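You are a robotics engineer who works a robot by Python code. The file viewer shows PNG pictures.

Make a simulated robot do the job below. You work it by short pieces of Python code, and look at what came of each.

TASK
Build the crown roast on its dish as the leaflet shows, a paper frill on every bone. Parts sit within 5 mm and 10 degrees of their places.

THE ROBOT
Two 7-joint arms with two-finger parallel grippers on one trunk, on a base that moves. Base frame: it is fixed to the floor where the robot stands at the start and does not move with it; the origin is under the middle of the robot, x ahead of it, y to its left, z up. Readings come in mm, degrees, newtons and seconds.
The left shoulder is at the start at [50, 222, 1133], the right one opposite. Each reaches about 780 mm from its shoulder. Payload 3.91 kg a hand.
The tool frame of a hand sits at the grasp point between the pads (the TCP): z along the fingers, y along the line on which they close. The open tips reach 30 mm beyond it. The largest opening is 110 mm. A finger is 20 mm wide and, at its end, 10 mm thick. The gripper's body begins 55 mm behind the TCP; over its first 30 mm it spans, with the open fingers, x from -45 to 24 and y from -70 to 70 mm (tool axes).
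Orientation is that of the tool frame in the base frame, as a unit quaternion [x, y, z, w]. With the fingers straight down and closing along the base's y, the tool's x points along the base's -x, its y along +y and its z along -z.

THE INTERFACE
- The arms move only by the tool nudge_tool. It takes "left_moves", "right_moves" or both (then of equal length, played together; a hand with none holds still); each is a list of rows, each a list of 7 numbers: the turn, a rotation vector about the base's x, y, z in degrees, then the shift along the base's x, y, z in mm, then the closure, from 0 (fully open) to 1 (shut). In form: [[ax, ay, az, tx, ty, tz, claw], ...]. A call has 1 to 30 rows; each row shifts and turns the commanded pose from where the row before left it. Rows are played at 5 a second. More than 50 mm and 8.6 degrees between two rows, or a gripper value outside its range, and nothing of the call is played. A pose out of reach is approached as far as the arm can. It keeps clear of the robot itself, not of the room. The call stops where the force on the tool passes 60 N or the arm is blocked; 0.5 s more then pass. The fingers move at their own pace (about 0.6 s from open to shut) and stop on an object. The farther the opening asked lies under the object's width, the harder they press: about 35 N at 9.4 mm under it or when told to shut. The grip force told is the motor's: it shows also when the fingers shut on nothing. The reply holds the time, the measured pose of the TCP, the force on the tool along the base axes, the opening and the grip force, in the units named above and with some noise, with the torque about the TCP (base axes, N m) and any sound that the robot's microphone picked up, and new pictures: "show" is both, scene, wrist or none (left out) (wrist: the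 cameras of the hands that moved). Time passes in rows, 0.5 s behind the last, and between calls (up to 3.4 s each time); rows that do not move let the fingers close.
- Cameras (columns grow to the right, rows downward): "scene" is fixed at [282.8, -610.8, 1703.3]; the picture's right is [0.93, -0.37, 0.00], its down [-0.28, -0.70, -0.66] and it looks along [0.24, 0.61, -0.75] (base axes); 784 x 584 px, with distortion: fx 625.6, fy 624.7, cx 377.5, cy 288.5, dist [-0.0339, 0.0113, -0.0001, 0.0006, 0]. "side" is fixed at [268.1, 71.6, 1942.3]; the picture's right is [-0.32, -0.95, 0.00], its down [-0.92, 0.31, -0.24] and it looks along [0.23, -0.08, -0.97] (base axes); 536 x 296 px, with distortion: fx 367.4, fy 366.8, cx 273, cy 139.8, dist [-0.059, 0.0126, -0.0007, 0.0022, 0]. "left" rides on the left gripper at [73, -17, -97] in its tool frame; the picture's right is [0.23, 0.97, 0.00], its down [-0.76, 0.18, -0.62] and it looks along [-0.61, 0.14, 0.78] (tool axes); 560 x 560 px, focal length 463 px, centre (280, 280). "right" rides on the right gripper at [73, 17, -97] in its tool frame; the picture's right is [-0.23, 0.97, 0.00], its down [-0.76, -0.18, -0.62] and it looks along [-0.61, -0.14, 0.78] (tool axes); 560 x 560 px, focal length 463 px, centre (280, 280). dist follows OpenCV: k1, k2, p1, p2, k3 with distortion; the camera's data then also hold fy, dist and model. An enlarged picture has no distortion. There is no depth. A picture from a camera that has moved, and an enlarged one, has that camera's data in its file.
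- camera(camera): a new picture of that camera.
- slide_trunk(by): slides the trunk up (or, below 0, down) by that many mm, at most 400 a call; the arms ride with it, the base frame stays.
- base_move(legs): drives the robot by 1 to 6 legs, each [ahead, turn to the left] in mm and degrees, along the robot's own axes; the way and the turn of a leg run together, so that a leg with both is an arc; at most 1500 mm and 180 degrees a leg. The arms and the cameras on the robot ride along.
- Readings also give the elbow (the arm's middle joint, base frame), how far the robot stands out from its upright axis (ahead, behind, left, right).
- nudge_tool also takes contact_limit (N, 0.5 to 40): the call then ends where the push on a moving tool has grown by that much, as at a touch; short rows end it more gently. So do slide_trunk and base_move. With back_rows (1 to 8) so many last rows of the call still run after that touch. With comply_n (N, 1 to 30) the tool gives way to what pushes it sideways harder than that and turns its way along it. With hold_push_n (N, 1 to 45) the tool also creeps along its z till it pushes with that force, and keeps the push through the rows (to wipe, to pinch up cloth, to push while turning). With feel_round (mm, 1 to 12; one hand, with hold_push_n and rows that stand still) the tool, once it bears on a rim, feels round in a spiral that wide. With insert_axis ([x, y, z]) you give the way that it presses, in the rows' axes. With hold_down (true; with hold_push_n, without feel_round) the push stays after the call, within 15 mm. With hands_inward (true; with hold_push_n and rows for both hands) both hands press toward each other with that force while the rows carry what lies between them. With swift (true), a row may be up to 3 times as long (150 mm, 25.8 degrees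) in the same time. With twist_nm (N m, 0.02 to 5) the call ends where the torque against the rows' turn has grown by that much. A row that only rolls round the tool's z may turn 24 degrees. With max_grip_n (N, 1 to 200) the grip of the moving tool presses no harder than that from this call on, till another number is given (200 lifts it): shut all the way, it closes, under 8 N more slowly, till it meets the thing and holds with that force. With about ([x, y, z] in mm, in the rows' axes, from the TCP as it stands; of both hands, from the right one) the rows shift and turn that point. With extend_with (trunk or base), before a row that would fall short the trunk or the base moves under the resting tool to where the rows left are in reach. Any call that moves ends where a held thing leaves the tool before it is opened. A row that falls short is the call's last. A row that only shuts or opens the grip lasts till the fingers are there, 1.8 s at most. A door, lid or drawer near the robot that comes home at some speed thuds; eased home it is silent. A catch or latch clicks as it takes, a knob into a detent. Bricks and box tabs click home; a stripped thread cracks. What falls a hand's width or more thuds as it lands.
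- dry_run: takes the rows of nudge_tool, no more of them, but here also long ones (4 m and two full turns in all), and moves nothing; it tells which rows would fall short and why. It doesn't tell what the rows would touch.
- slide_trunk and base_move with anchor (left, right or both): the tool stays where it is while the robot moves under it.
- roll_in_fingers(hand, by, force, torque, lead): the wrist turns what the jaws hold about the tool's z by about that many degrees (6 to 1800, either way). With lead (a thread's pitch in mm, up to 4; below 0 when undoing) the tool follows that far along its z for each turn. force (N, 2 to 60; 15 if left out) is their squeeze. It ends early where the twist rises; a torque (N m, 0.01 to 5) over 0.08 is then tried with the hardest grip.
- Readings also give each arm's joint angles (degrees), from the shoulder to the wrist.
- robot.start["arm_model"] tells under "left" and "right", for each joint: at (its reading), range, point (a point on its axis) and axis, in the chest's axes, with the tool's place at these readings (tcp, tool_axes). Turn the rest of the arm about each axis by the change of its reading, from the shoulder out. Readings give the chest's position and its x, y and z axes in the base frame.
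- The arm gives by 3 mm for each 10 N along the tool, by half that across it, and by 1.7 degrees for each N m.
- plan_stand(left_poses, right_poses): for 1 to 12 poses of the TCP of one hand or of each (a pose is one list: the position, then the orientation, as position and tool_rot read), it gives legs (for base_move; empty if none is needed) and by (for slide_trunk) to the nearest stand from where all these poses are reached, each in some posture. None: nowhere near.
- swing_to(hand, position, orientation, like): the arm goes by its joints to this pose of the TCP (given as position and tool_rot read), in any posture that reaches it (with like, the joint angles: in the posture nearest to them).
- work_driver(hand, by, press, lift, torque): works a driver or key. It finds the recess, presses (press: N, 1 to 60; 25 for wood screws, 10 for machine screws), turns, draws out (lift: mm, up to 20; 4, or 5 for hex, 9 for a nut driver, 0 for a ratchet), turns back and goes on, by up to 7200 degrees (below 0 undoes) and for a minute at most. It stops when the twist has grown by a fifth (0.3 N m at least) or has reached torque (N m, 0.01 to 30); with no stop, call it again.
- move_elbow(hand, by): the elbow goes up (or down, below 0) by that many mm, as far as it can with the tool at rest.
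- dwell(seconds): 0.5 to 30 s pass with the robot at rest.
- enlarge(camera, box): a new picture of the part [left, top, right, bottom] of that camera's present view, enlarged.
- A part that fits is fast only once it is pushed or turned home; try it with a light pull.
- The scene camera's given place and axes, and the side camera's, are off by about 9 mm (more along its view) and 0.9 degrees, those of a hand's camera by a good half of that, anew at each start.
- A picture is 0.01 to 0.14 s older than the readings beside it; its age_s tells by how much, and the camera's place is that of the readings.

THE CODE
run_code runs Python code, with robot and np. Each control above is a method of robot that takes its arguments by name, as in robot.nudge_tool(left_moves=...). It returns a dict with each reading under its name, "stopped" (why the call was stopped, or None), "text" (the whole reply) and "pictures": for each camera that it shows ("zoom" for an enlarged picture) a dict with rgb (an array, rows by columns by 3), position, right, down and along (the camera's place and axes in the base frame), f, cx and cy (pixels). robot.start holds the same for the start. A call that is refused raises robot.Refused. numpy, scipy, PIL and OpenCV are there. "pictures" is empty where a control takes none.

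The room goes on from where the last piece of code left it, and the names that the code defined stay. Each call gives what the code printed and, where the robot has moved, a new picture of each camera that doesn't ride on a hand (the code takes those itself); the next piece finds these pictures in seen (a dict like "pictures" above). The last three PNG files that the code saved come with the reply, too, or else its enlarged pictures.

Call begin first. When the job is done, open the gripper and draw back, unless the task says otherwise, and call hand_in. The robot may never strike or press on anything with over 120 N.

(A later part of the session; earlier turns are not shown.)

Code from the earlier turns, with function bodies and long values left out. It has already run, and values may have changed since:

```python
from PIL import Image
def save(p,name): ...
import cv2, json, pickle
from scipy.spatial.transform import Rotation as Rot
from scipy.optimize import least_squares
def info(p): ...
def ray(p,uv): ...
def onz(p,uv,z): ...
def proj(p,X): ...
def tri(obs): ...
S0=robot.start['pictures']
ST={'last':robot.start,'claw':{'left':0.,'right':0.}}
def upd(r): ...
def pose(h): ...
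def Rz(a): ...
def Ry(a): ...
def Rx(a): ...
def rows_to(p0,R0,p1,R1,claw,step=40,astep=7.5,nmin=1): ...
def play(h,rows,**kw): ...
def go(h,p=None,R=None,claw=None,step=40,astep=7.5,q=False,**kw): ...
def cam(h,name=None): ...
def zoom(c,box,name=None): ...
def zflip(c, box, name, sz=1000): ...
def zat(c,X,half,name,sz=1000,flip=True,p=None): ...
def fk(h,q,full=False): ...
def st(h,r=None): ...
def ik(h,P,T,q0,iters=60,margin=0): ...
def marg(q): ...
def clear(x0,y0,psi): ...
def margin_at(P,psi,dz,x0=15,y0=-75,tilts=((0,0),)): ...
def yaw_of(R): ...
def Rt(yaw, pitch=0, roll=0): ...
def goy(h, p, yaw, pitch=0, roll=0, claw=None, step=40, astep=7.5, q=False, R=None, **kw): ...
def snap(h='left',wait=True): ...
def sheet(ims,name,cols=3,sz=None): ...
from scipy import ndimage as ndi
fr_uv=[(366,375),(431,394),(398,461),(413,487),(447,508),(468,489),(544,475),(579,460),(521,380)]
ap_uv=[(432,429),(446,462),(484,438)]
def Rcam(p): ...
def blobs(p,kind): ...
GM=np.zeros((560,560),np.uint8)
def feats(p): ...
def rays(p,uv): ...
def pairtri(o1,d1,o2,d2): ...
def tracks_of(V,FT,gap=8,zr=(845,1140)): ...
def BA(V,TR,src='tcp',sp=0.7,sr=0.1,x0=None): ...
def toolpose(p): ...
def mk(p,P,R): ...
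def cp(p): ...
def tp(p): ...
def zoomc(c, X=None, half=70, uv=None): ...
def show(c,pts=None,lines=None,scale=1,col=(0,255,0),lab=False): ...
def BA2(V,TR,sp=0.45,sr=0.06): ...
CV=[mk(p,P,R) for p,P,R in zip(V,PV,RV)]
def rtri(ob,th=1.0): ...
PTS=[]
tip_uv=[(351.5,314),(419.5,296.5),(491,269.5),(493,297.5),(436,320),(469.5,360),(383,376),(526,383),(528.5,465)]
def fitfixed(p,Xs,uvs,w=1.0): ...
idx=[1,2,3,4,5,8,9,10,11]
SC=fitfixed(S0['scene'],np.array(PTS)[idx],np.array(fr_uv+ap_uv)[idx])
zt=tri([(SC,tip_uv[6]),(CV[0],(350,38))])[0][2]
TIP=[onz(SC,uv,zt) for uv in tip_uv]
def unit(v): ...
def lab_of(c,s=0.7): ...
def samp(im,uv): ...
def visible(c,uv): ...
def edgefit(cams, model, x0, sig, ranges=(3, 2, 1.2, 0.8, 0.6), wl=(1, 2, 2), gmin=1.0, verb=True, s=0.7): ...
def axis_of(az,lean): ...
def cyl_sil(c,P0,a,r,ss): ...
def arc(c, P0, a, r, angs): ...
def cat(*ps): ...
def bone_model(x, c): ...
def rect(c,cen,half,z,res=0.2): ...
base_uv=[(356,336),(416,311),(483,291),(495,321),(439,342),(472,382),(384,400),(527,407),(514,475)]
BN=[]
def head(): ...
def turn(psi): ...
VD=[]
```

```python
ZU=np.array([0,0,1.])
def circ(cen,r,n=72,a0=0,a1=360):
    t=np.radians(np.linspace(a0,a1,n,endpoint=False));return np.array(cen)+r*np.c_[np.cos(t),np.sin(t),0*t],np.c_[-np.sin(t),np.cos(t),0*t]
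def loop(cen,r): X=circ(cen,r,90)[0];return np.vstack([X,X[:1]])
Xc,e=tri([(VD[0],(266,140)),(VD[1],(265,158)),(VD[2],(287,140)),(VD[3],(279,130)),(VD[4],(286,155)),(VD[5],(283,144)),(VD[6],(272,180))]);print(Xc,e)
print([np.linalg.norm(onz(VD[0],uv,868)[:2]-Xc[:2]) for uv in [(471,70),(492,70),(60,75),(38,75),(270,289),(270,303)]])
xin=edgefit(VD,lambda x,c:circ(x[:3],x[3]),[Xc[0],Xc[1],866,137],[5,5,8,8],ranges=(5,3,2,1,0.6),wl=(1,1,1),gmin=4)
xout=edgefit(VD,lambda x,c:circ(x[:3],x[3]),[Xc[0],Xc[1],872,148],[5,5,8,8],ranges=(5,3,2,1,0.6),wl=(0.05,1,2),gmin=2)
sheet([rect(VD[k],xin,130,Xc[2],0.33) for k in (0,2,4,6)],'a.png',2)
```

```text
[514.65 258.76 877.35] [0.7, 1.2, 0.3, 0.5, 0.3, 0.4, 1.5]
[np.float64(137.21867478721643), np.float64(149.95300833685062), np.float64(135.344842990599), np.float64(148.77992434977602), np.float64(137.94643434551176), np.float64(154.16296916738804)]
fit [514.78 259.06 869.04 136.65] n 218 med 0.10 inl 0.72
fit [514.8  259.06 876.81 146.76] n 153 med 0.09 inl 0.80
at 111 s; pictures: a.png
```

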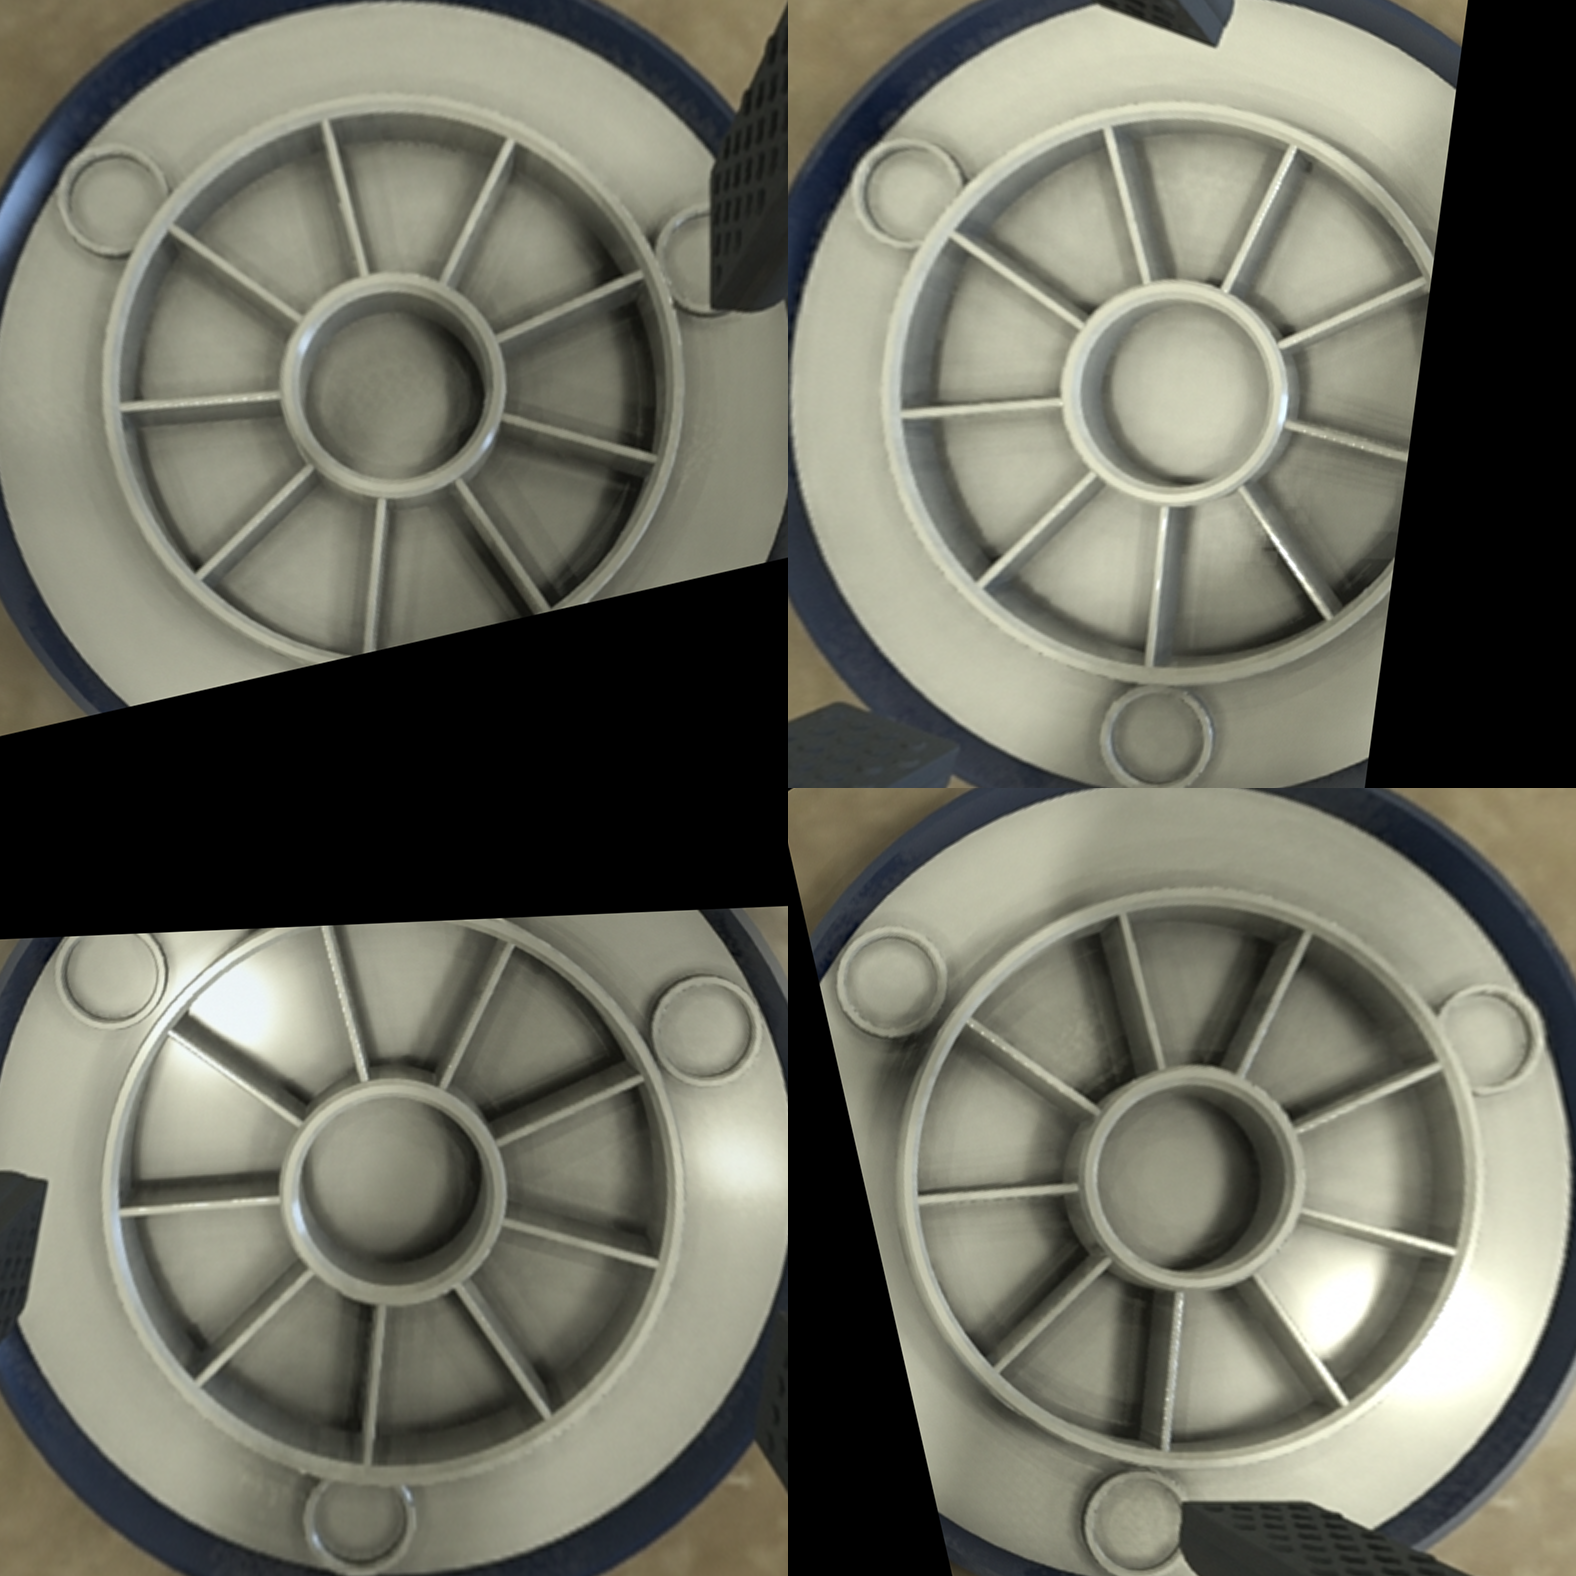

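```python
DC=np.array([514.8,259.06])
def ribs(x,c=None):
    X=[];T=[]
    for k in range(9):
        t=np.radians(x[3]+40*k);u=np.array([np.cos(t),np.sin(t),0]);n=np.array([-u[1],u[0],0])
        for sg in (1,-1):
            for r_ in np.arange(42,86,5.): X.append(x[:3]+u*r_+sg*n*x[4]);T.append(u)
    return np.array(X),np.array(T)
best=[]
for z in np.arange(880,890,1.):
    for a in np.arange(11,17,0.5):
        X=ribs(np.r_[DC,z,a,0])[0];X2=ribs(np.r_[DC,z,a,3])[0];s=0
        for c in VD:
            uv=proj(c,X);ok=visible(c,uv);s+=((samp(lab_of(c),uv)-samp(lab_of(c),proj(c,X2)))[:,0]*ok).sum()
        best.append((s,z,a))
print(max(best));_,z,a=max(best)
xr=edgefit(VD,ribs,np.r_[DC,z,a,1.3],[1,1,2,1,0.5],ranges=(0.9,0.7,0.5),gmin=2)
# mean rectified picture at the rib height and at the apple rings
def meanrect(cs,cen,half,z,res):
    g=np.arange(-half,half,res);XX,YY=np.meshgrid(g,g);P=np.c_[(cen[0]-YY).ravel(),(cen[1]-XX).ravel(),np.full(XX.size,z)];acc=0;W=0
    for c in cs:
        w=visible(c,proj(c,P)).reshape(len(g),len(g),1);acc=acc+rect(c,cen,half,z,res)*w.astype(float);W=W+w
    return (acc/np.maximum(W,1)).astype(np.uint8)
m=meanrect(VD,DC,100,xr[2],0.2);Image.fromarray(m).save('a.png')
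pol=cv2.warpPolar(m.mean(2).astype(np.float32),(500,360),(500,500),500,cv2.WARP_POLAR_LINEAR);pr=np.median(pol,0)
print([(round(i*0.2,1),int(pr[i])) for i in list(range(135,200,3))+list(range(425,495,3))])
out=[]
for k in range(3):
    row=[]
    for z in (866,869,872):
        t=np.radians(xr[3]+40+120*k);row.append(meanrect(VD,DC+116*np.array([np.cos(t),np.sin(t)]),30,z,0.2))
    out+=row
sheet(out,'b.png',3)
```

```text
(np.float32(29918.613), np.float64(883.0), np.float64(14.5))
fit [514.9  258.89 883.44  14.44   1.31] n 704 med 0.13 inl 0.67
[(27.0, 90), (27.6, 91), (28.2, 93), (28.8, 94), (29.4, 98), (30.0, 110), (30.6, 132), (31.2, 145), (31.8, 152), (32.4, 155), (33.0, 160), (33.6, 165), (34.2, 165), (34.8, 162), (35.4, 157), (36.0, 145), (36.6, 126), (37.2, 108), (37.8, 100), (38.4, 98), (39.0, 97), (39.6, 97), (85.0, 76), (85.6, 77), (86.2, 80), (86.8, 81), (87.4, 83), (88.0, 102), (88.6, 127), (89.2, 140), (89.8, 145), (90.4, 148), (91.0, 153), (91.6, 161), (92.2, 169), (92.8, 171), (93.4, 168), (94.0, 155), (94.6, 144), (95.2, 137), (95.8, 136), (96.4, 138), (97.0, 141), (97.6, 143), (98.2, 146), (98.8, 148)]
at 111 s; pictures: a.png, b.png
```

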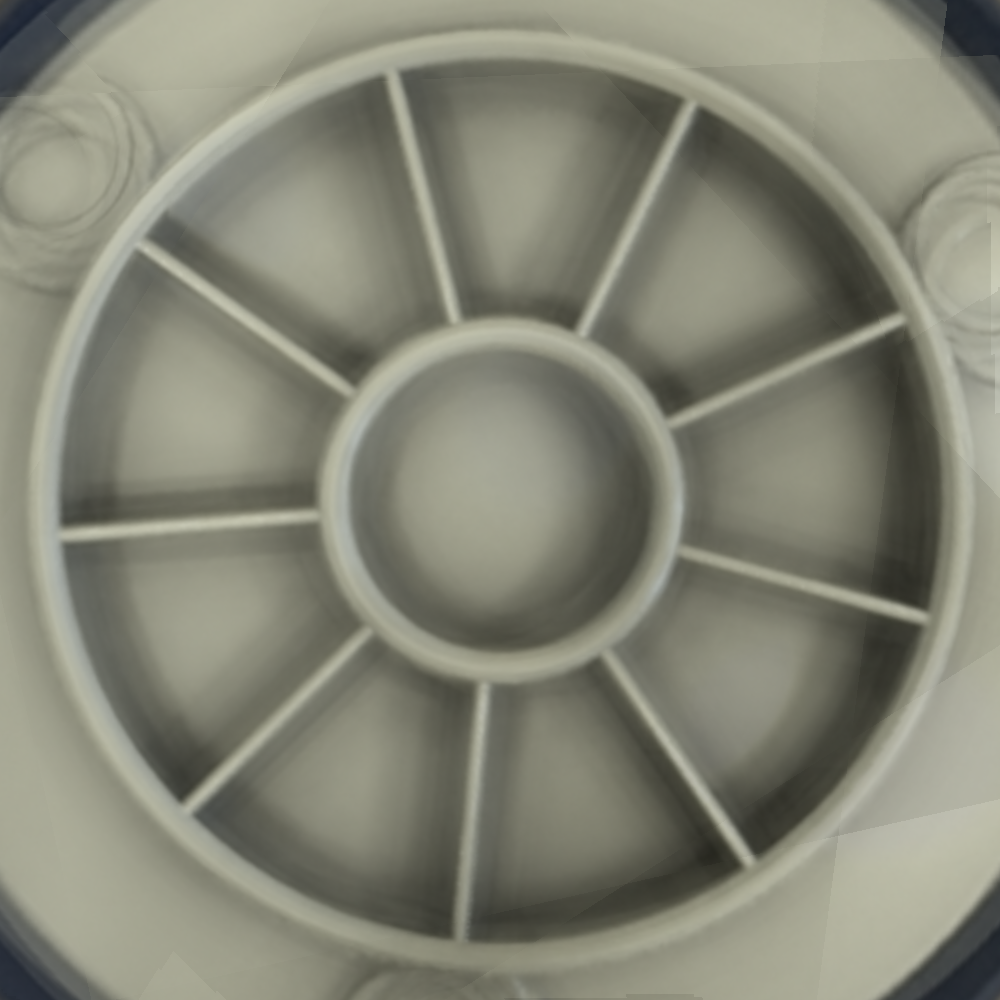

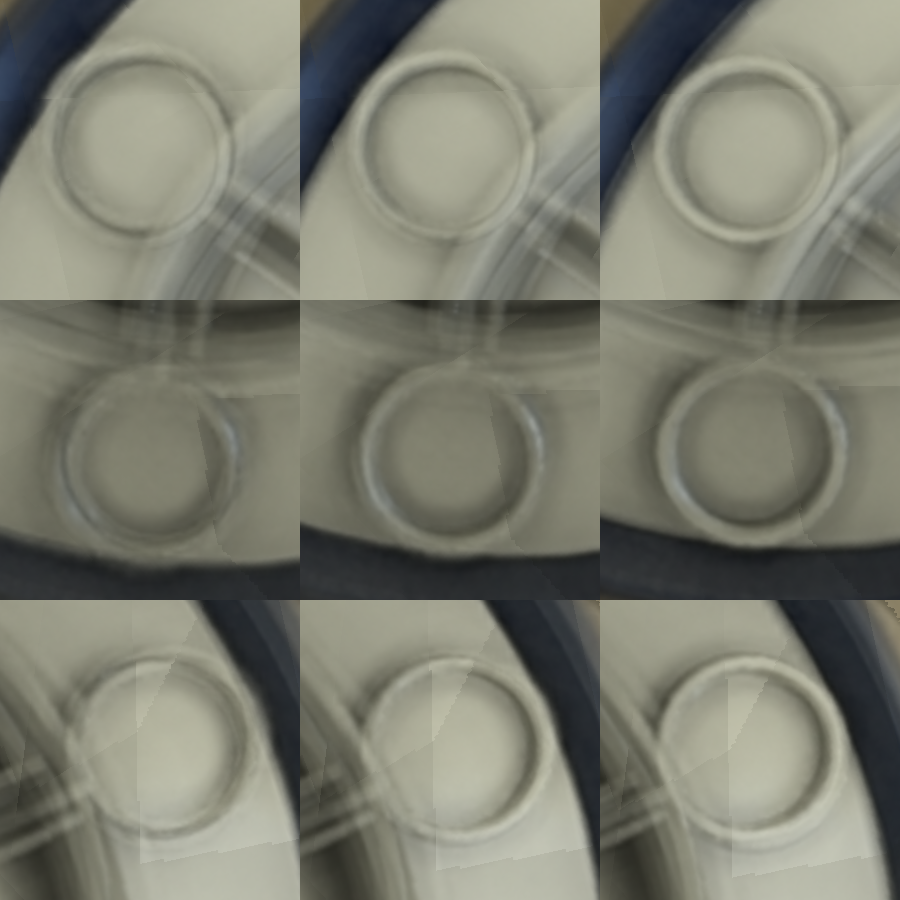

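```python
DC=np.array([514.85,258.95]);RIB=14.44
goy('left',[500,240,1110],90)
turn(-45)
V2=[]
for P,y in [((480,-100,1070),0),((520,-70,1080),-45),((500,-130,1090),90),((640,-120,1100),30),((620,-300,1090),-10)]:
    r=goy('left',P,y);V2.append(cp(snap()))
for j in (1,3,4,5,7):
    cs=[c for c in V2 if visible(c,proj(c,[BN[j][:3]])).any()]
    x=edgefit(cs,bone_model,BN[j],[3,3,3,1,1,0.05],verb=False);print(j,len(cs),x-BN[j],ST['fit'])
sheet([c['rgb'][:400] for c in V2],'a.png',3)
def fzoom(name,X,half):
    base=SC if name=='scene' else SD
    u,v=proj(base,X)[0];H,W=base['rgb'].shape[:2];hw=half*W/H
    u=np.clip(u,hw,W-hw);v=np.clip(v,half,H-half)
    z=zoom(name,[u-hw,v-half,u+hw,v+half]);q=dict(z)
    for k in ('position','right','down','along'): q[k]=base[k]
    q['cx']-=0.5;q['cy']-=0.5;return q
def box(P,R,xr,yr,zr):
    c=np.array([[x,y,z] for z in zr for x,y in [(xr[0],yr[0]),(xr[1],yr[0]),(xr[1],yr[1]),(xr[0],yr[1])]],float);c=P+c@R.T
    return [c[[0,1,2,3,0]],c[[4,5,6,7,4]]]+[c[[i,i+4]] for i in range(4)]
goy('left',[560,-200,1090],70,claw=0.5);p=snap();c=cp(p)
z=fzoom('scene',c['P']+[0,0,60],100)
Image.fromarray(show(z,lines=box(c['P'],c['R'],(-45,24),(-70,70),(-55,-85))+box(c['P'],c['R'],(-10,10),(27.5,37.5),(30,0))+box(c['P'],c['R'],(-10,10),(-27.5,-37.5),(30,0)),scale=1.6)).save('b.png')
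```

```text
left t 116.5 pos [497.9, 238.4, 1109.8] yaw 89.5 z [0.0, 0.003, -1.0] F [-0.3, 0.0, -0.2] w 109.5 g 0.0 q [101, 80, -87, 101, -85, 104, -54] stop: None
turn -> [13.0, -76.4, -44.5] None 
left t 120.5 pos [479.6, -100.9, 1067.5] yaw 0.0 z [0.004, 0.002, -1.0] F [-0.8, 0.2, -0.4] w 109.5 g 0.0 q [94, 76, -85, 123, -85, 97, -88] stop: None
left t 122.7 pos [521.0, -69.6, 1082.2] yaw -45.3 z [-0.003, -0.003, -1.0] F [0.6, 0.1, -0.3] w 109.5 g 0.1 q [93, 81, -82, 117, -84, 99, -144] stop: None
left t 127.4 pos [500.2, -130.7, 1090.1] yaw 90.3 z [-0.007, 0.004, -1.0] F [-0.3, -0.1, -0.2] w 109.5 g 0.2 q [100, 69, -89, 115, -82, 98, 1] stop: None
left t 130.2 pos [637.6, -120.2, 1099.3] yaw 29.7 z [-0.01, -0.003, -1.0] F [0.0, -0.1, -0.5] w 109.5 g 0.1 q [97, 63, -86, 81, -88, 101, -87] stop: None
left t 132.3 pos [620.1, -299.9, 1090.5] yaw -10.0 z [0.002, -0.004, -1.0] F [0.4, -0.1, -0.2] w 109.5 g 0.1 q [96, 30, -89, 52, -88, 96, -124] stop: None
1 4 [-0.41 -0.55  0.23 -0.39 -0.45 -0.06] (125, 0.1002194148176628, 0.872)
3 2 [-1.02 -0.37  0.75 -0.02 -0.07 -0.12] (66, 0.029732396311628467, 0.9545454545454546)
4 4 [-0.27 -0.1   0.27  0.12 -0.52 -0.08] (110, 0.060795556149261694, 0.8818181818181818)
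5 2 [ 0.    3.02 -5.04  0.4  -1.03  0.02] (65, 0.051183807068565214, 0.9384615384615385)
7 1 [-0.71  0.35 -0.14  0.27  0.01  0.  ] (39, 0.03592633502642947, 1.0)
left t 135.5 pos [560.5, -200.5, 1090.0] yaw 69.8 z [-0.002, 0.003, -1.0] F [-0.6, -0.6, 0.2] w 55.3 g 0.0 q [97, 54, -88, 91, -86, 98, -28] stop: None
at 136 s; pictures: scene, side, a.png, b.png
```

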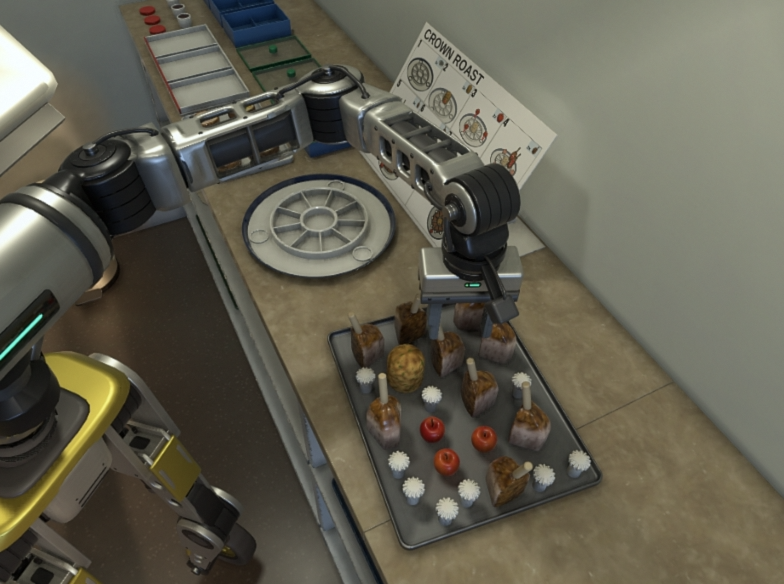

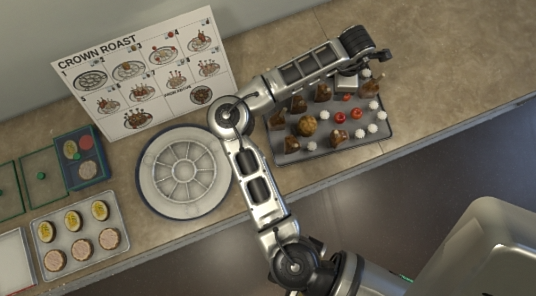

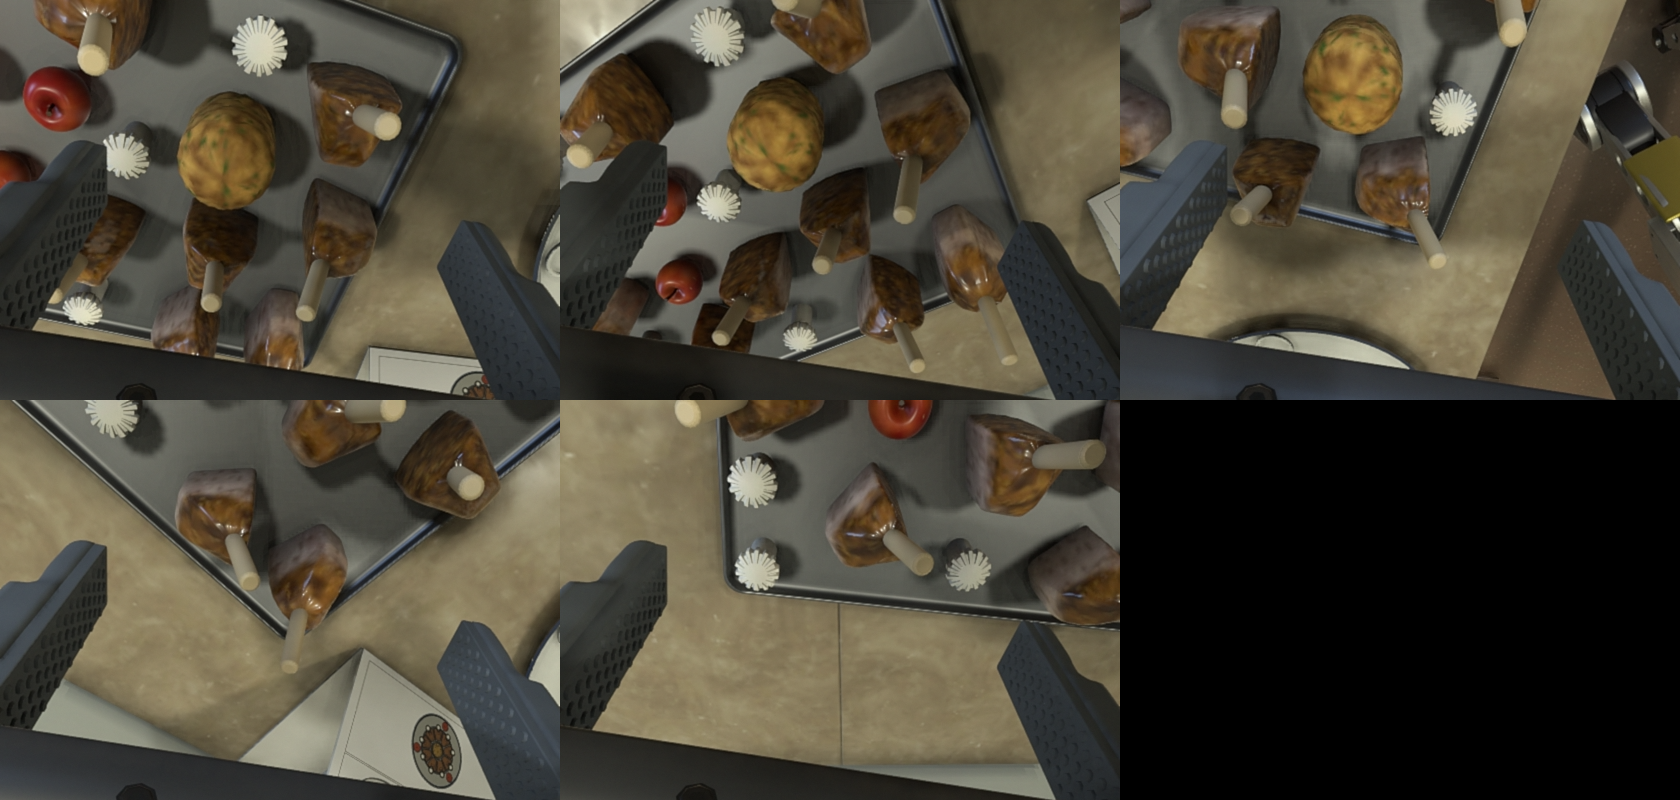

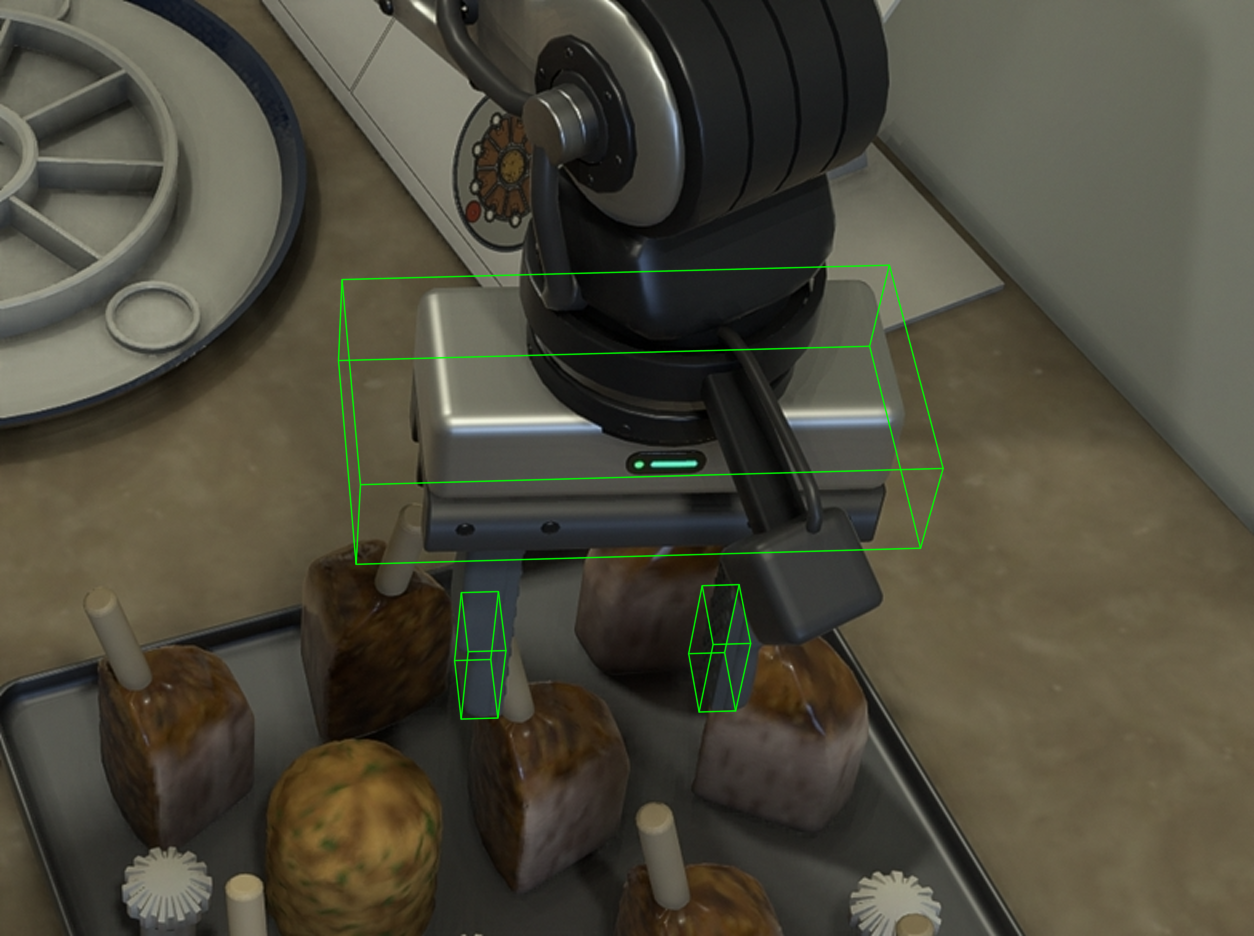

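```python
ALL=CV+V2
def sph_sil(c,C,r,angs):
    v=C-c['position'];D=np.linalg.norm(v);v=v/D;up=unit(ZU-(ZU@v)*v);n=np.cross(v,up);t=np.radians(angs);k=r/D
    return C-v*r*k+r*np.sqrt(1-k*k)*(np.outer(np.cos(t),up)+np.outer(np.sin(t),n)),-np.outer(np.sin(t),up)+np.outer(np.cos(t),n)
def stuff_model(x,c):
    C=x[:3];b=np.r_[x[:2],863]
    return cat(sph_sil(c,C,x[3],np.arange(-85,86,10)),cyl_sil(c,b,ZU,x[3],np.arange(8,40,4.)),arc(c,b,ZU,x[4],np.arange(130,231,10)))
s0,_=tri([(CV[2],(256,128)),(CV[3],(203,68)),(CV[7],(315,232))]);print(s0)
cs=[c for c in ALL if visible(c,proj(c,[s0])).all()]
XST=edgefit(cs,stuff_model,[s0[0],s0[1],905,27,26],[3,3,8,3,3],ranges=(5,3,2,1.2,1),wl=(0.3,1,2))
def ap_model(x,c): return sph_sil(c,x[:3],x[3],np.arange(0,360,12))
AP=[edgefit([c for c in ALL if visible(c,proj(c,[PTS[j]])).all()],ap_model,np.r_[PTS[j],17.5],[2,2,2,2],ranges=(2,1.2,1),wl=(0.2,2,1)) for j in (9,10,11)]
def bone2(x,c): return bone_model(np.r_[x[0],x[1],x[3],np.degrees(np.arctan(np.tan(np.radians(14))*np.array([np.cos(np.radians(x[2])),np.sin(np.radians(x[2]))]))),5.55],c)
CH=[]
for j in range(9):
    x=BN[j];az=np.degrees(np.arctan2(x[4],x[3]))
    cs=[c for c in ALL if visible(c,proj(c,[x[:3],x[:3]-[0,0,30]])).any()]
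    CH.append(edgefit(cs,bone2,[x[0],x[1],az,981.35],[3,3,30,0.2],ranges=(3,2,1.2,0.8,0.6)))
sheet([show(c,np.vstack([stuff_model(XST,c)[0]]+[ap_model(a,c)[0] for a in AP]+[bone2(x,c)[0] for x in CH]),scale=1.5)[:600] for c in (V2[0],V2[1],V2[2],CV[6])],'a.png',2)
sheet([meanrect([c],a,22,897,0.15) for a in AP for c in (CV[0],CV[6],CV[8],CV[10],CV[5])],'b.png',5)
```

```text
[ 525.57 -123.47  897.3 ]
fit [ 527.01 -123.29  907.85   28.34   26.05] n 284 med 0.12 inl 0.69
fit [ 522.93 -228.57  882.13   17.84] n 203 med 0.08 inl 0.87
fit [ 519.54 -281.49  882.1    17.92] n 139 med 0.09 inl 0.82
fit [ 584.94 -270.29  882.19   17.86] n 171 med 0.10 inl 0.80
fit [464.47 -60.52 153.47 981.28] n 56 med 0.08 inl 0.82
fit [570.6  -66.73 -81.46 981.38] n 214 med 0.11 inl 0.86
fit [697.99 -59.47   0.64 981.49] n 78 med 0.09 inl 0.76
fit [ 672.9  -110.48  113.48  981.36] n 182 med 0.13 inl 0.75
fit [ 574.23 -117.85  173.26  981.52] n 382 med 0.09 inl 0.87
fit [ 586.89 -199.98  172.67  981.38] n 363 med 0.09 inl 0.81
fit [ 465.32 -176.6    84.7   981.17] n 289 med 0.17 inl 0.87
fit [ 638.09 -262.04  120.61  981.42] n 227 med 0.09 inl 0.81
fit [ 579.55 -364.29  -82.84  981.43] n 90 med 0.07 inl 0.93
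at 136 s; pictures: a.png, b.png
```

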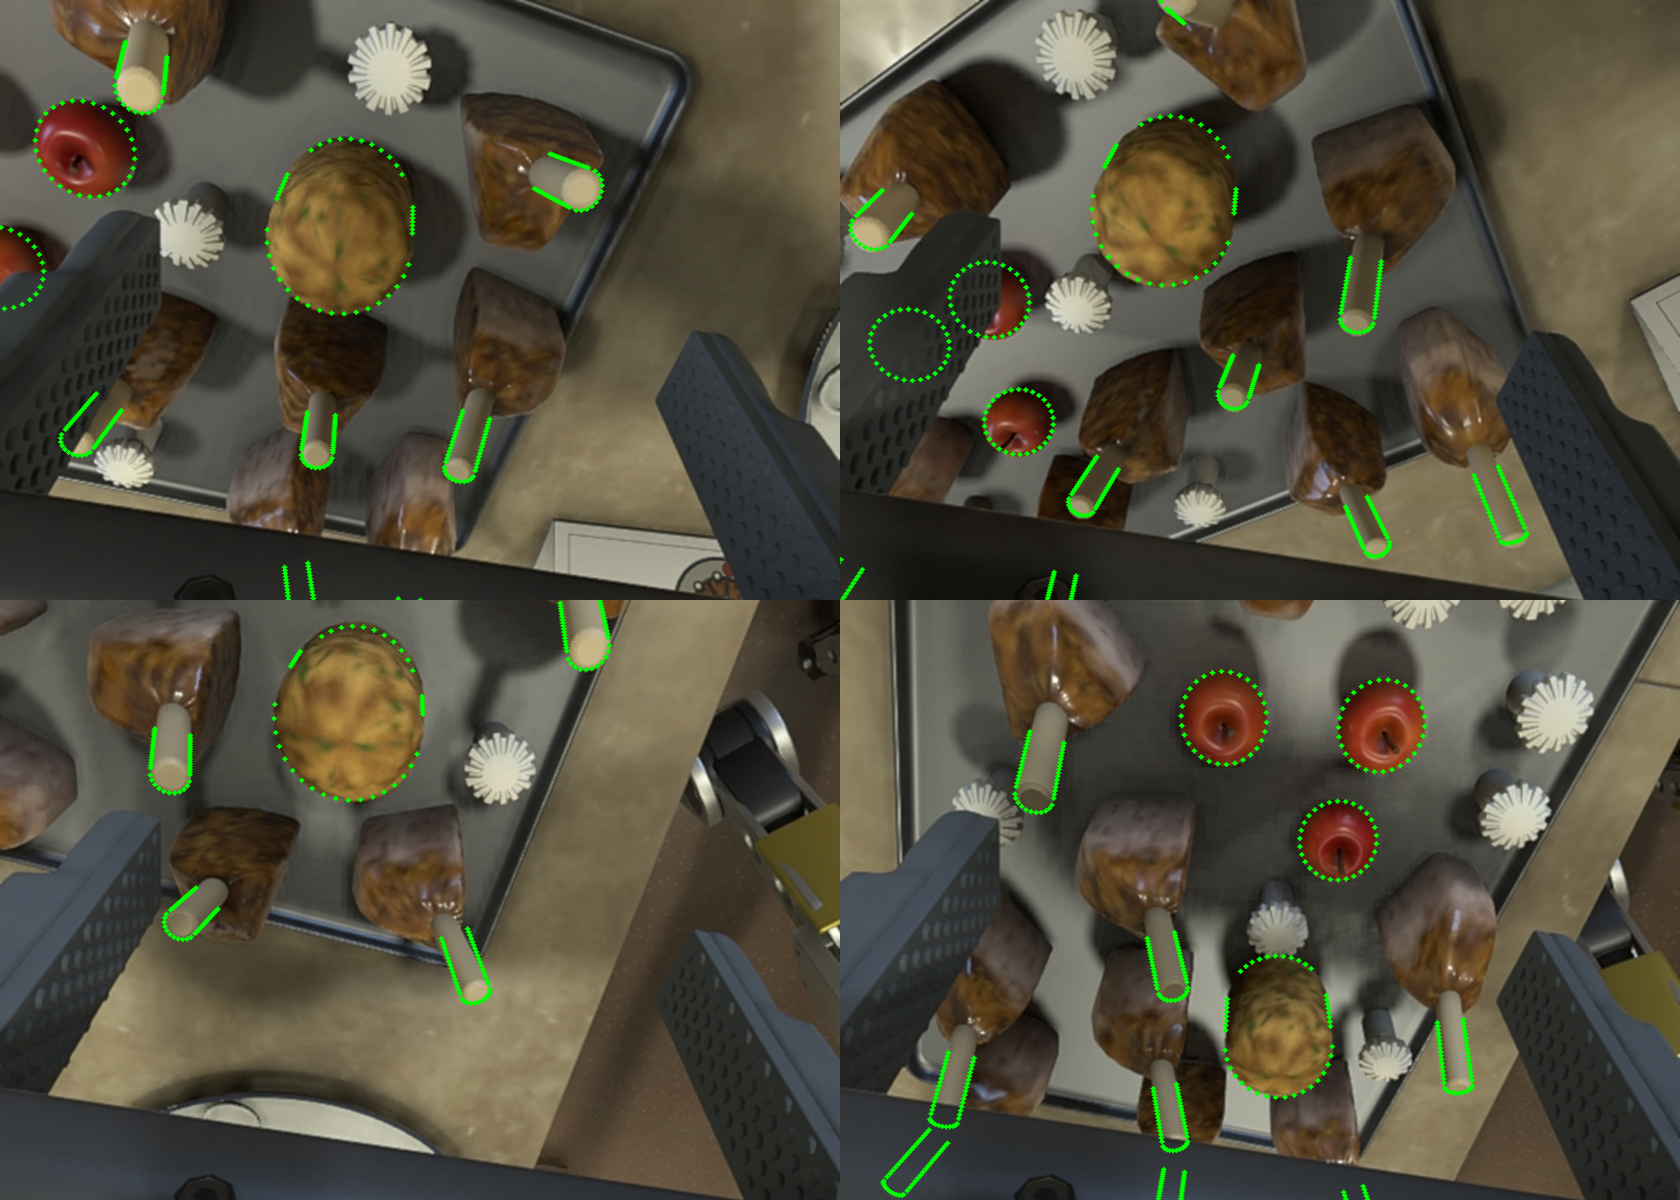

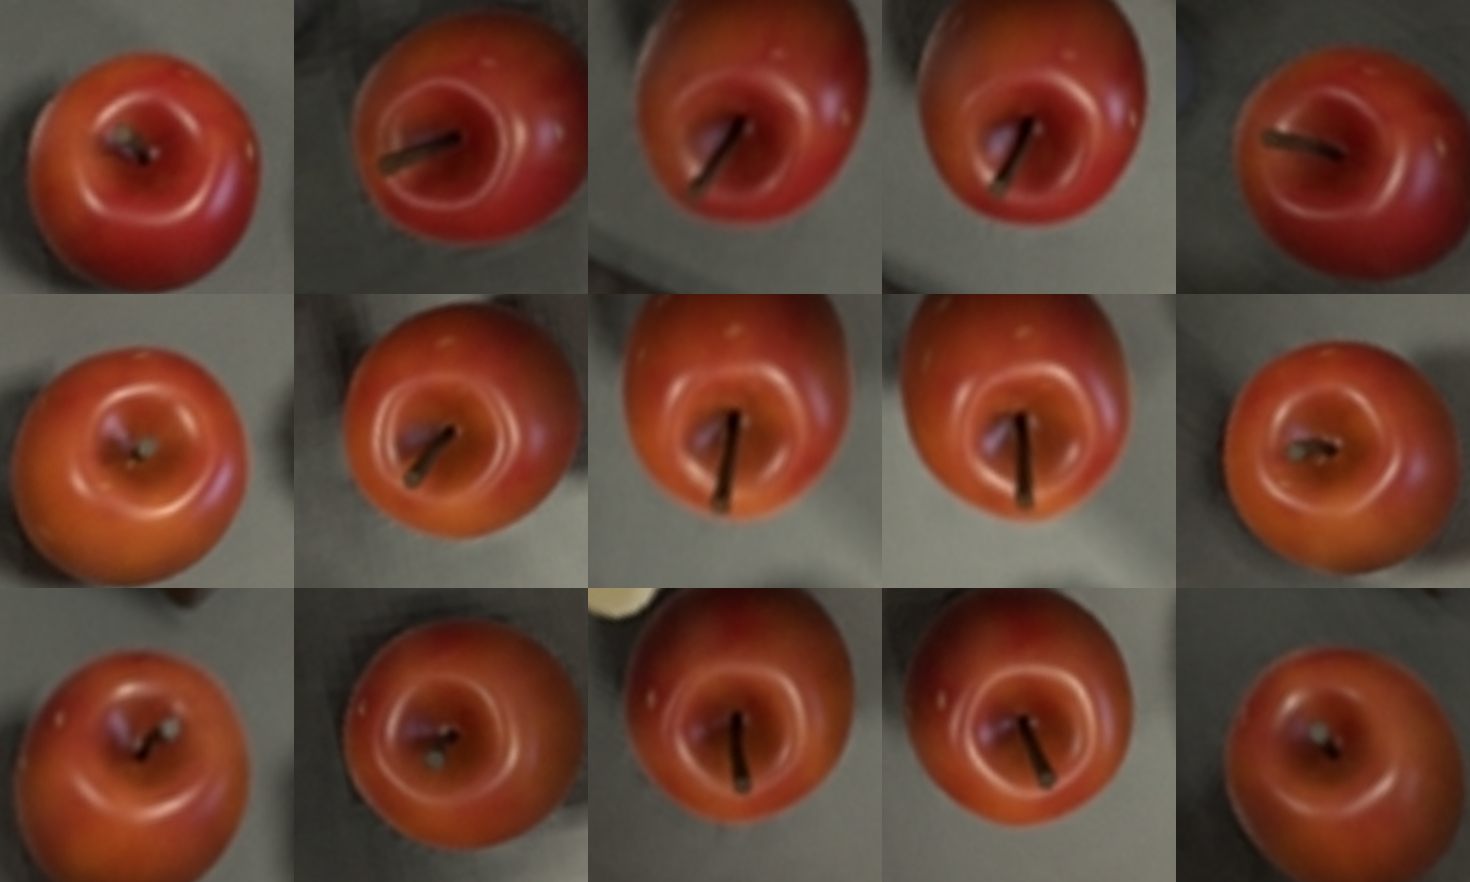

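```python
stem_px=[[(124,133),(94,161),(107,192),(115,191),(94,138)],[(146,153),(119,187),(133,211),(142,209),(119,156)],[(170,139),(142,171),(154,198),(164,192),(143,146)]]
STEM=[]
for a,px in zip(AP,stem_px):
    ob=[(c,proj(c,[a[0]-(-22+0.15*v),a[1]-(-22+0.15*u),897])[0]) for c,(u,v) in zip((CV[0],CV[6],CV[8],CV[10],CV[5]),px)]
    X,e=tri(ob);d=X-a[:3];STEM.append(np.degrees(np.arctan2(d[1],d[0])));print(d,e,STEM[-1])
def chop_pts(x):
    u=np.array([np.cos(np.radians(x[2])),np.sin(np.radians(x[2])),0]);n=np.array([-u[1],u[0],0]);T=np.array([x[0],x[1],x[3]]);o=[]
    poly=np.array([(-51,-10),(-51,10),(-9,27),(-4,10),(-4,-10),(-9,-27),(-51,-10)],float)
    ring=np.vstack([np.linspace(poly[i],poly[i+1],12) for i in range(6)])
    for dz,s in [(-119,1),(-105,1),(-92,1),(-80,1),(-68,1),(-58,0.85),(-50,0.65),(-42,0.35)]:
        q=(ring-[-12,0])*s+[-12,0];o.append(T+q[:,:1]*u+q[:,1:]*n+[0,0,dz])
    a=axis_of(x[2],14)
    for s in np.arange(-44,3,4.): o.append(circ(T+a*s,5.7,10)[0])
    return np.vstack(o)
def frill_pts(P): return np.vstack([circ([P[0],P[1],z],r,20)[0] for z,r in [(864,9.5),(874,9.5),(884,9.5),(892,14.5),(898,14.5),(905,10)]])
def ball_pts(C,r): return np.vstack([circ(C+np.array([0,0,r*np.sin(t)]),r*np.cos(t),24)[0] for t in np.radians([-40,-20,0,20,40,60,80])])
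OB={}
for j in range(9): OB['c%d'%j]=chop_pts(CH[j]);OB['f%d'%j]=frill_pts(PTS[j])
for j in range(3): OB['a%d'%j]=ball_pts(AP[j][:3],18)
OB['s']=ball_pts(XST[:3],28.5)
def clearance(P,R,w,skip=(),up=True):
    bx=[]
    for s in (1,-1):
        for z0,z1,th,hx in [(12,30,11,10),(-25,12,16,10.5),(-55,-25,22,13)]:
            y=sorted([s*w/2,s*(w/2+th)]);bx.append(('fing',[-hx,y[0],z0],[hx,y[1],z1]))
    bx+=[('body',[-45,-max(60,w/2+24),-130],[26,max(60,w/2+24),-55]),('cam',[26,-42,-140],[105,8,-80])]
    Rm=R.as_matrix();best=(999,'','')
    for k,X in OB.items():
        if k in skip: continue
        Q=(X-P)@Rm
        for nm,lo,hi in bx:
            d=np.linalg.norm(np.maximum(np.maximum(np.array(lo)-Q,Q-np.array(hi)),0),axis=1).min()
            if d<best[0]: best=(round(float(d),1),k,nm)
    return best
print('stuffing',[(y,clearance(np.r_[XST[:2],930],Rt(y),68,['s'])) for y in range(-90,270,15)])
for j in range(3): print('apple',j,[(y,clearance(np.r_[AP[j][:2],906],Rt(y),46,['a%d'%j])[:2]) for y in range(-90,270,15)])
```

```text
[-0.6   3.83 24.29] [0.3, 0.6, 0.0, 0.5, 0.1] 98.85535776375906
[-3.46  1.9  24.25] [0.1, 0.2, 0.2, 0.2, 0.3] 151.25216607925034
[-3.52 -1.74 23.93] [0.3, 0.1, 0.2, 0.2, 0.2] -153.66267425890106
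stuffing [(-90, (0.0, 'c4', 'fing')), (-75, (0.0, 'c4', 'fing')), (-60, (0.3, 'c4', 'fing')), (-45, (3.5, 'c4', 'body')), (-30, (3.5, 'c4', 'body')), (-15, (3.5, 'c4', 'body')), (0, (3.4, 'f1', 'fing')), (15, (0.0, 'c0', 'fing')), (30, (0.0, 'c0', 'fing')), (45, (0.0, 'c0', 'fing')), (60, (0.9, 'c0', 'fing')), (75, (0.0, 'c4', 'fing')), (90, (0.0, 'c4', 'fing')), (105, (0.0, 'c4', 'fing')), (120, (0.3, 'c4', 'fing')), (135, (3.5, 'c4', 'body')), (150, (6.3, 'c1', 'body')), (165, (3.8, 'c1', 'body')), (180, (3.4, 'f1', 'fing')), (195, (0.0, 'c0', 'fing')), (210, (0.0, 'c0', 'fing')), (225, (0.0, 'c0', 'fing')), (240, (0.9, 'c0', 'fing')), (255, (0.0, 'c4', 'fing'))]
apple 0 [(-90, (0.0, 'c5')), (-75, (3.7, 'c5')), (-60, (3.7, 'f1')), (-45, (0.0, 'f1')), (-30, (0.0, 'f1')), (-15, (0.0, 'f1')), (0, (0.0, 'f1')), (15, (0.3, 'a1')), (30, (4.0, 'a1')), (45, (6.4, 'c6')), (60, (6.2, 'c5')), (75, (0.0, 'c5')), (90, (0.0, 'c5')), (105, (3.7, 'c5')), (120, (3.7, 'f1')), (135, (0.0, 'f1')), (150, (0.0, 'f1')), (165, (0.0, 'f1')), (180, (0.0, 'f1')), (195, (0.0, 'c6')), (210, (4.0, 'a1')), (225, (6.0, 'c4')), (240, (7.2, 'c6')), (255, (3.9, 'c6'))]
apple 1 [(-90, (8.1, 'c6')), (-75, (6.7, 'c6')), (-60, (8.8, 'c6')), (-45, (7.7, 'a0')), (-30, (1.1, 'a0')), (-15, (0.1, 'f5')), (0, (0.3, 'a0')), (15, (0.1, 'f5')), (30, (2.0, 'f5')), (45, (10.4, 'f5')), (60, (12.6, 'f2')), (75, (12.1, 'a2')), (90, (11.1, 'a2')), (105, (4.6, 'c8')), (120, (4.6, 'c8')), (135, (5.2, 'c8')), (150, (1.1, 'a0')), (165, (0.1, 'f5')), (180, (0.3, 'a0')), (195, (0.1, 'f5')), (210, (2.0, 'f5')), (225, (4.6, 'c5')), (240, (6.1, 'c5')), (255, (12.1, 'a2'))]
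apple 2 [(-90, (0.0, 'c7')), (-75, (0.0, 'c7')), (-60, (0.0, 'c7')), (-45, (0.0, 'c7')), (-30, (0.0, 'c5')), (-15, (0.0, 'c7')), (0, (2.5, 'c7')), (15, (0.0, 'c5')), (30, (0.0, 'c5')), (45, (0.0, 'c7')), (60, (0.0, 'c7')), (75, (0.0, 'c7')), (90, (0.0, 'c7')), (105, (0.0, 'c7')), (120, (0.0, 'c7')), (135, (0.0, 'c5')), (150, (0.0, 'c5')), (165, (2.2, 'c8')), (180, (3.2, 'c8')), (195, (0.0, 'c5')), (210, (5.2, 'c5')), (225, (4.5, 'c7')), (240, (0.0, 'c7')), (255, (0.0, 'c7'))]
at 136 s; pictures: none, as the robot has not moved
```

```python
def search(C,depth,w,skip,pitches=(-24,-16,-8,0,8,16,24),n=8):
    o=[]
    for y in range(-180,180,5):
        for pt in pitches:
            R=Rt(y,pt);P=C-R.as_matrix()[:,2]*depth
            o.append((clearance(P,R,w,skip),y,pt))
    o.sort(key=lambda t:-t[0][0]+abs(t[2])*0.01);return o
print('stuff',search(np.r_[XST[:2],906],24,66,['s'],(-8,0,8))[:6])
SR={1:search(AP[1][:3],24,44,['a1','s']),0:search(AP[0][:3],24,44,['a1','a0','s']),2:search(AP[2][:3],24,44,['a1','a0','a2','s'])}
for j in SR:
    d={}
    for cl,y,pt in SR[j]: d.setdefault(y,(cl[0],pt))
    print(j,[(y,)+d[y] for y in sorted(d) if d[y][0]>=5])
ims=[]
for y in (-30,150):
    goy('left',[560,-230,1090],y,claw=0.6);c=cp(snap());z=fzoom('scene',c['P']+[0,0,50],90)
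    ims.append(show(z,lines=box(c['P'],c['R'],(-45,26),(-60,60),(-55,-130))+box(c['P'],c['R'],(26,105),(-42,8),(-80,-140))+sum([box(c['P'],c['R'],(-hx,hx),(s*22,s*(22+th)),(z0,z1)) for s in (1,-1) for z0,z1,th,hx in [(12,30,11,10),(-25,12,16,10.5),(-55,-25,22,13)]],[]),scale=1.2))
sheet(ims,'a.png',2)
```

```text
stuff [((7.7, 'c1', 'body'), -30, 8), ((7.7, 'c1', 'body'), -25, 8), ((7.7, 'c1', 'body'), 150, -8), ((7.7, 'c1', 'body'), 155, -8), ((7.5, 'c1', 'body'), -35, 8), ((7.5, 'c1', 'body'), 145, -8)]
1 [(-140, 5.4, -8), (-135, 8.0, -8), (-130, 11.2, -8), (-125, 12.9, -8), (-120, 13.3, -8), (-115, 14.2, -8), (-110, 14.1, 0), (-105, 12.9, 0), (-100, 11.8, 0), (-95, 11.8, 0), (-90, 11.8, -8), (-85, 11.7, -8), (-80, 12.7, -8), (-75, 12.2, -8), (-70, 11.3, -8), (-65, 10.5, -8), (-60, 10.7, -8), (-55, 11.3, -8), (-50, 10.6, 0), (-45, 7.9, 0), (-40, 5.7, 0), (35, 6.1, -8), (40, 8.8, -8), (45, 11.6, -8), (50, 14.4, -8), (55, 15.1, -16), (60, 14.9, -16), (65, 14.2, 0), (70, 14.1, 0), (75, 13.3, 8), (80, 13.3, 8), (85, 12.4, 8), (90, 12.0, 0), (95, 12.3, -8), (100, 12.8, -8), (105, 13.2, -16), (110, 13.7, -16), (115, 13.6, -16), (120, 12.9, -8), (125, 12.2, -8), (130, 10.3, -8), (135, 7.6, -8), (140, 5.7, 0)]
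0 [(-145, 5.8, -8), (-140, 7.3, 0), (-135, 6.1, 0), (-130, 7.4, 0), (-125, 7.8, 0), (-120, 8.2, 0), (-115, 8.5, -16), (-110, 8.7, -24), (-105, 9.0, -24), (-100, 9.4, -24), (-95, 10.2, -24), (-90, 11.4, -24), (-85, 12.6, -24), (-80, 14.1, -24), (-75, 15.0, -24), (-70, 12.1, -24), (-65, 8.8, -24), (-60, 6.3, -24), (20, 7.3, 0), (25, 5.0, -8), (35, 6.5, 0), (40, 7.5, 0), (45, 7.3, 0), (50, 7.4, 0), (55, 7.8, 0), (60, 7.9, 8), (65, 8.4, 24), (70, 8.7, 24), (75, 9.0, 24), (80, 9.4, 24), (85, 10.2, 24)]
2 [(-150, 7.0, -8), (-145, 8.6, 0), (-140, 7.0, 0), (40, 6.5, 16)]
left t 139.1 pos [559.3, -229.4, 1091.7] yaw -29.9 z [0.003, 0.003, -1.0] F [-1.0, 0.9, 0.0] w 43.8 g 0.0 q [96, 49, -88, 86, -86, 98, -127] stop: None
left t 144.8 pos [560.5, -230.1, 1087.2] yaw 150.2 z [0.003, 0.003, -1.0] F [-1.0, -0.8, -0.1] w 43.8 g 0.1 q [97, 49, -90, 87, -86, 96, 53] stop: None
at 145 s; pictures: scene, side, a.png
```

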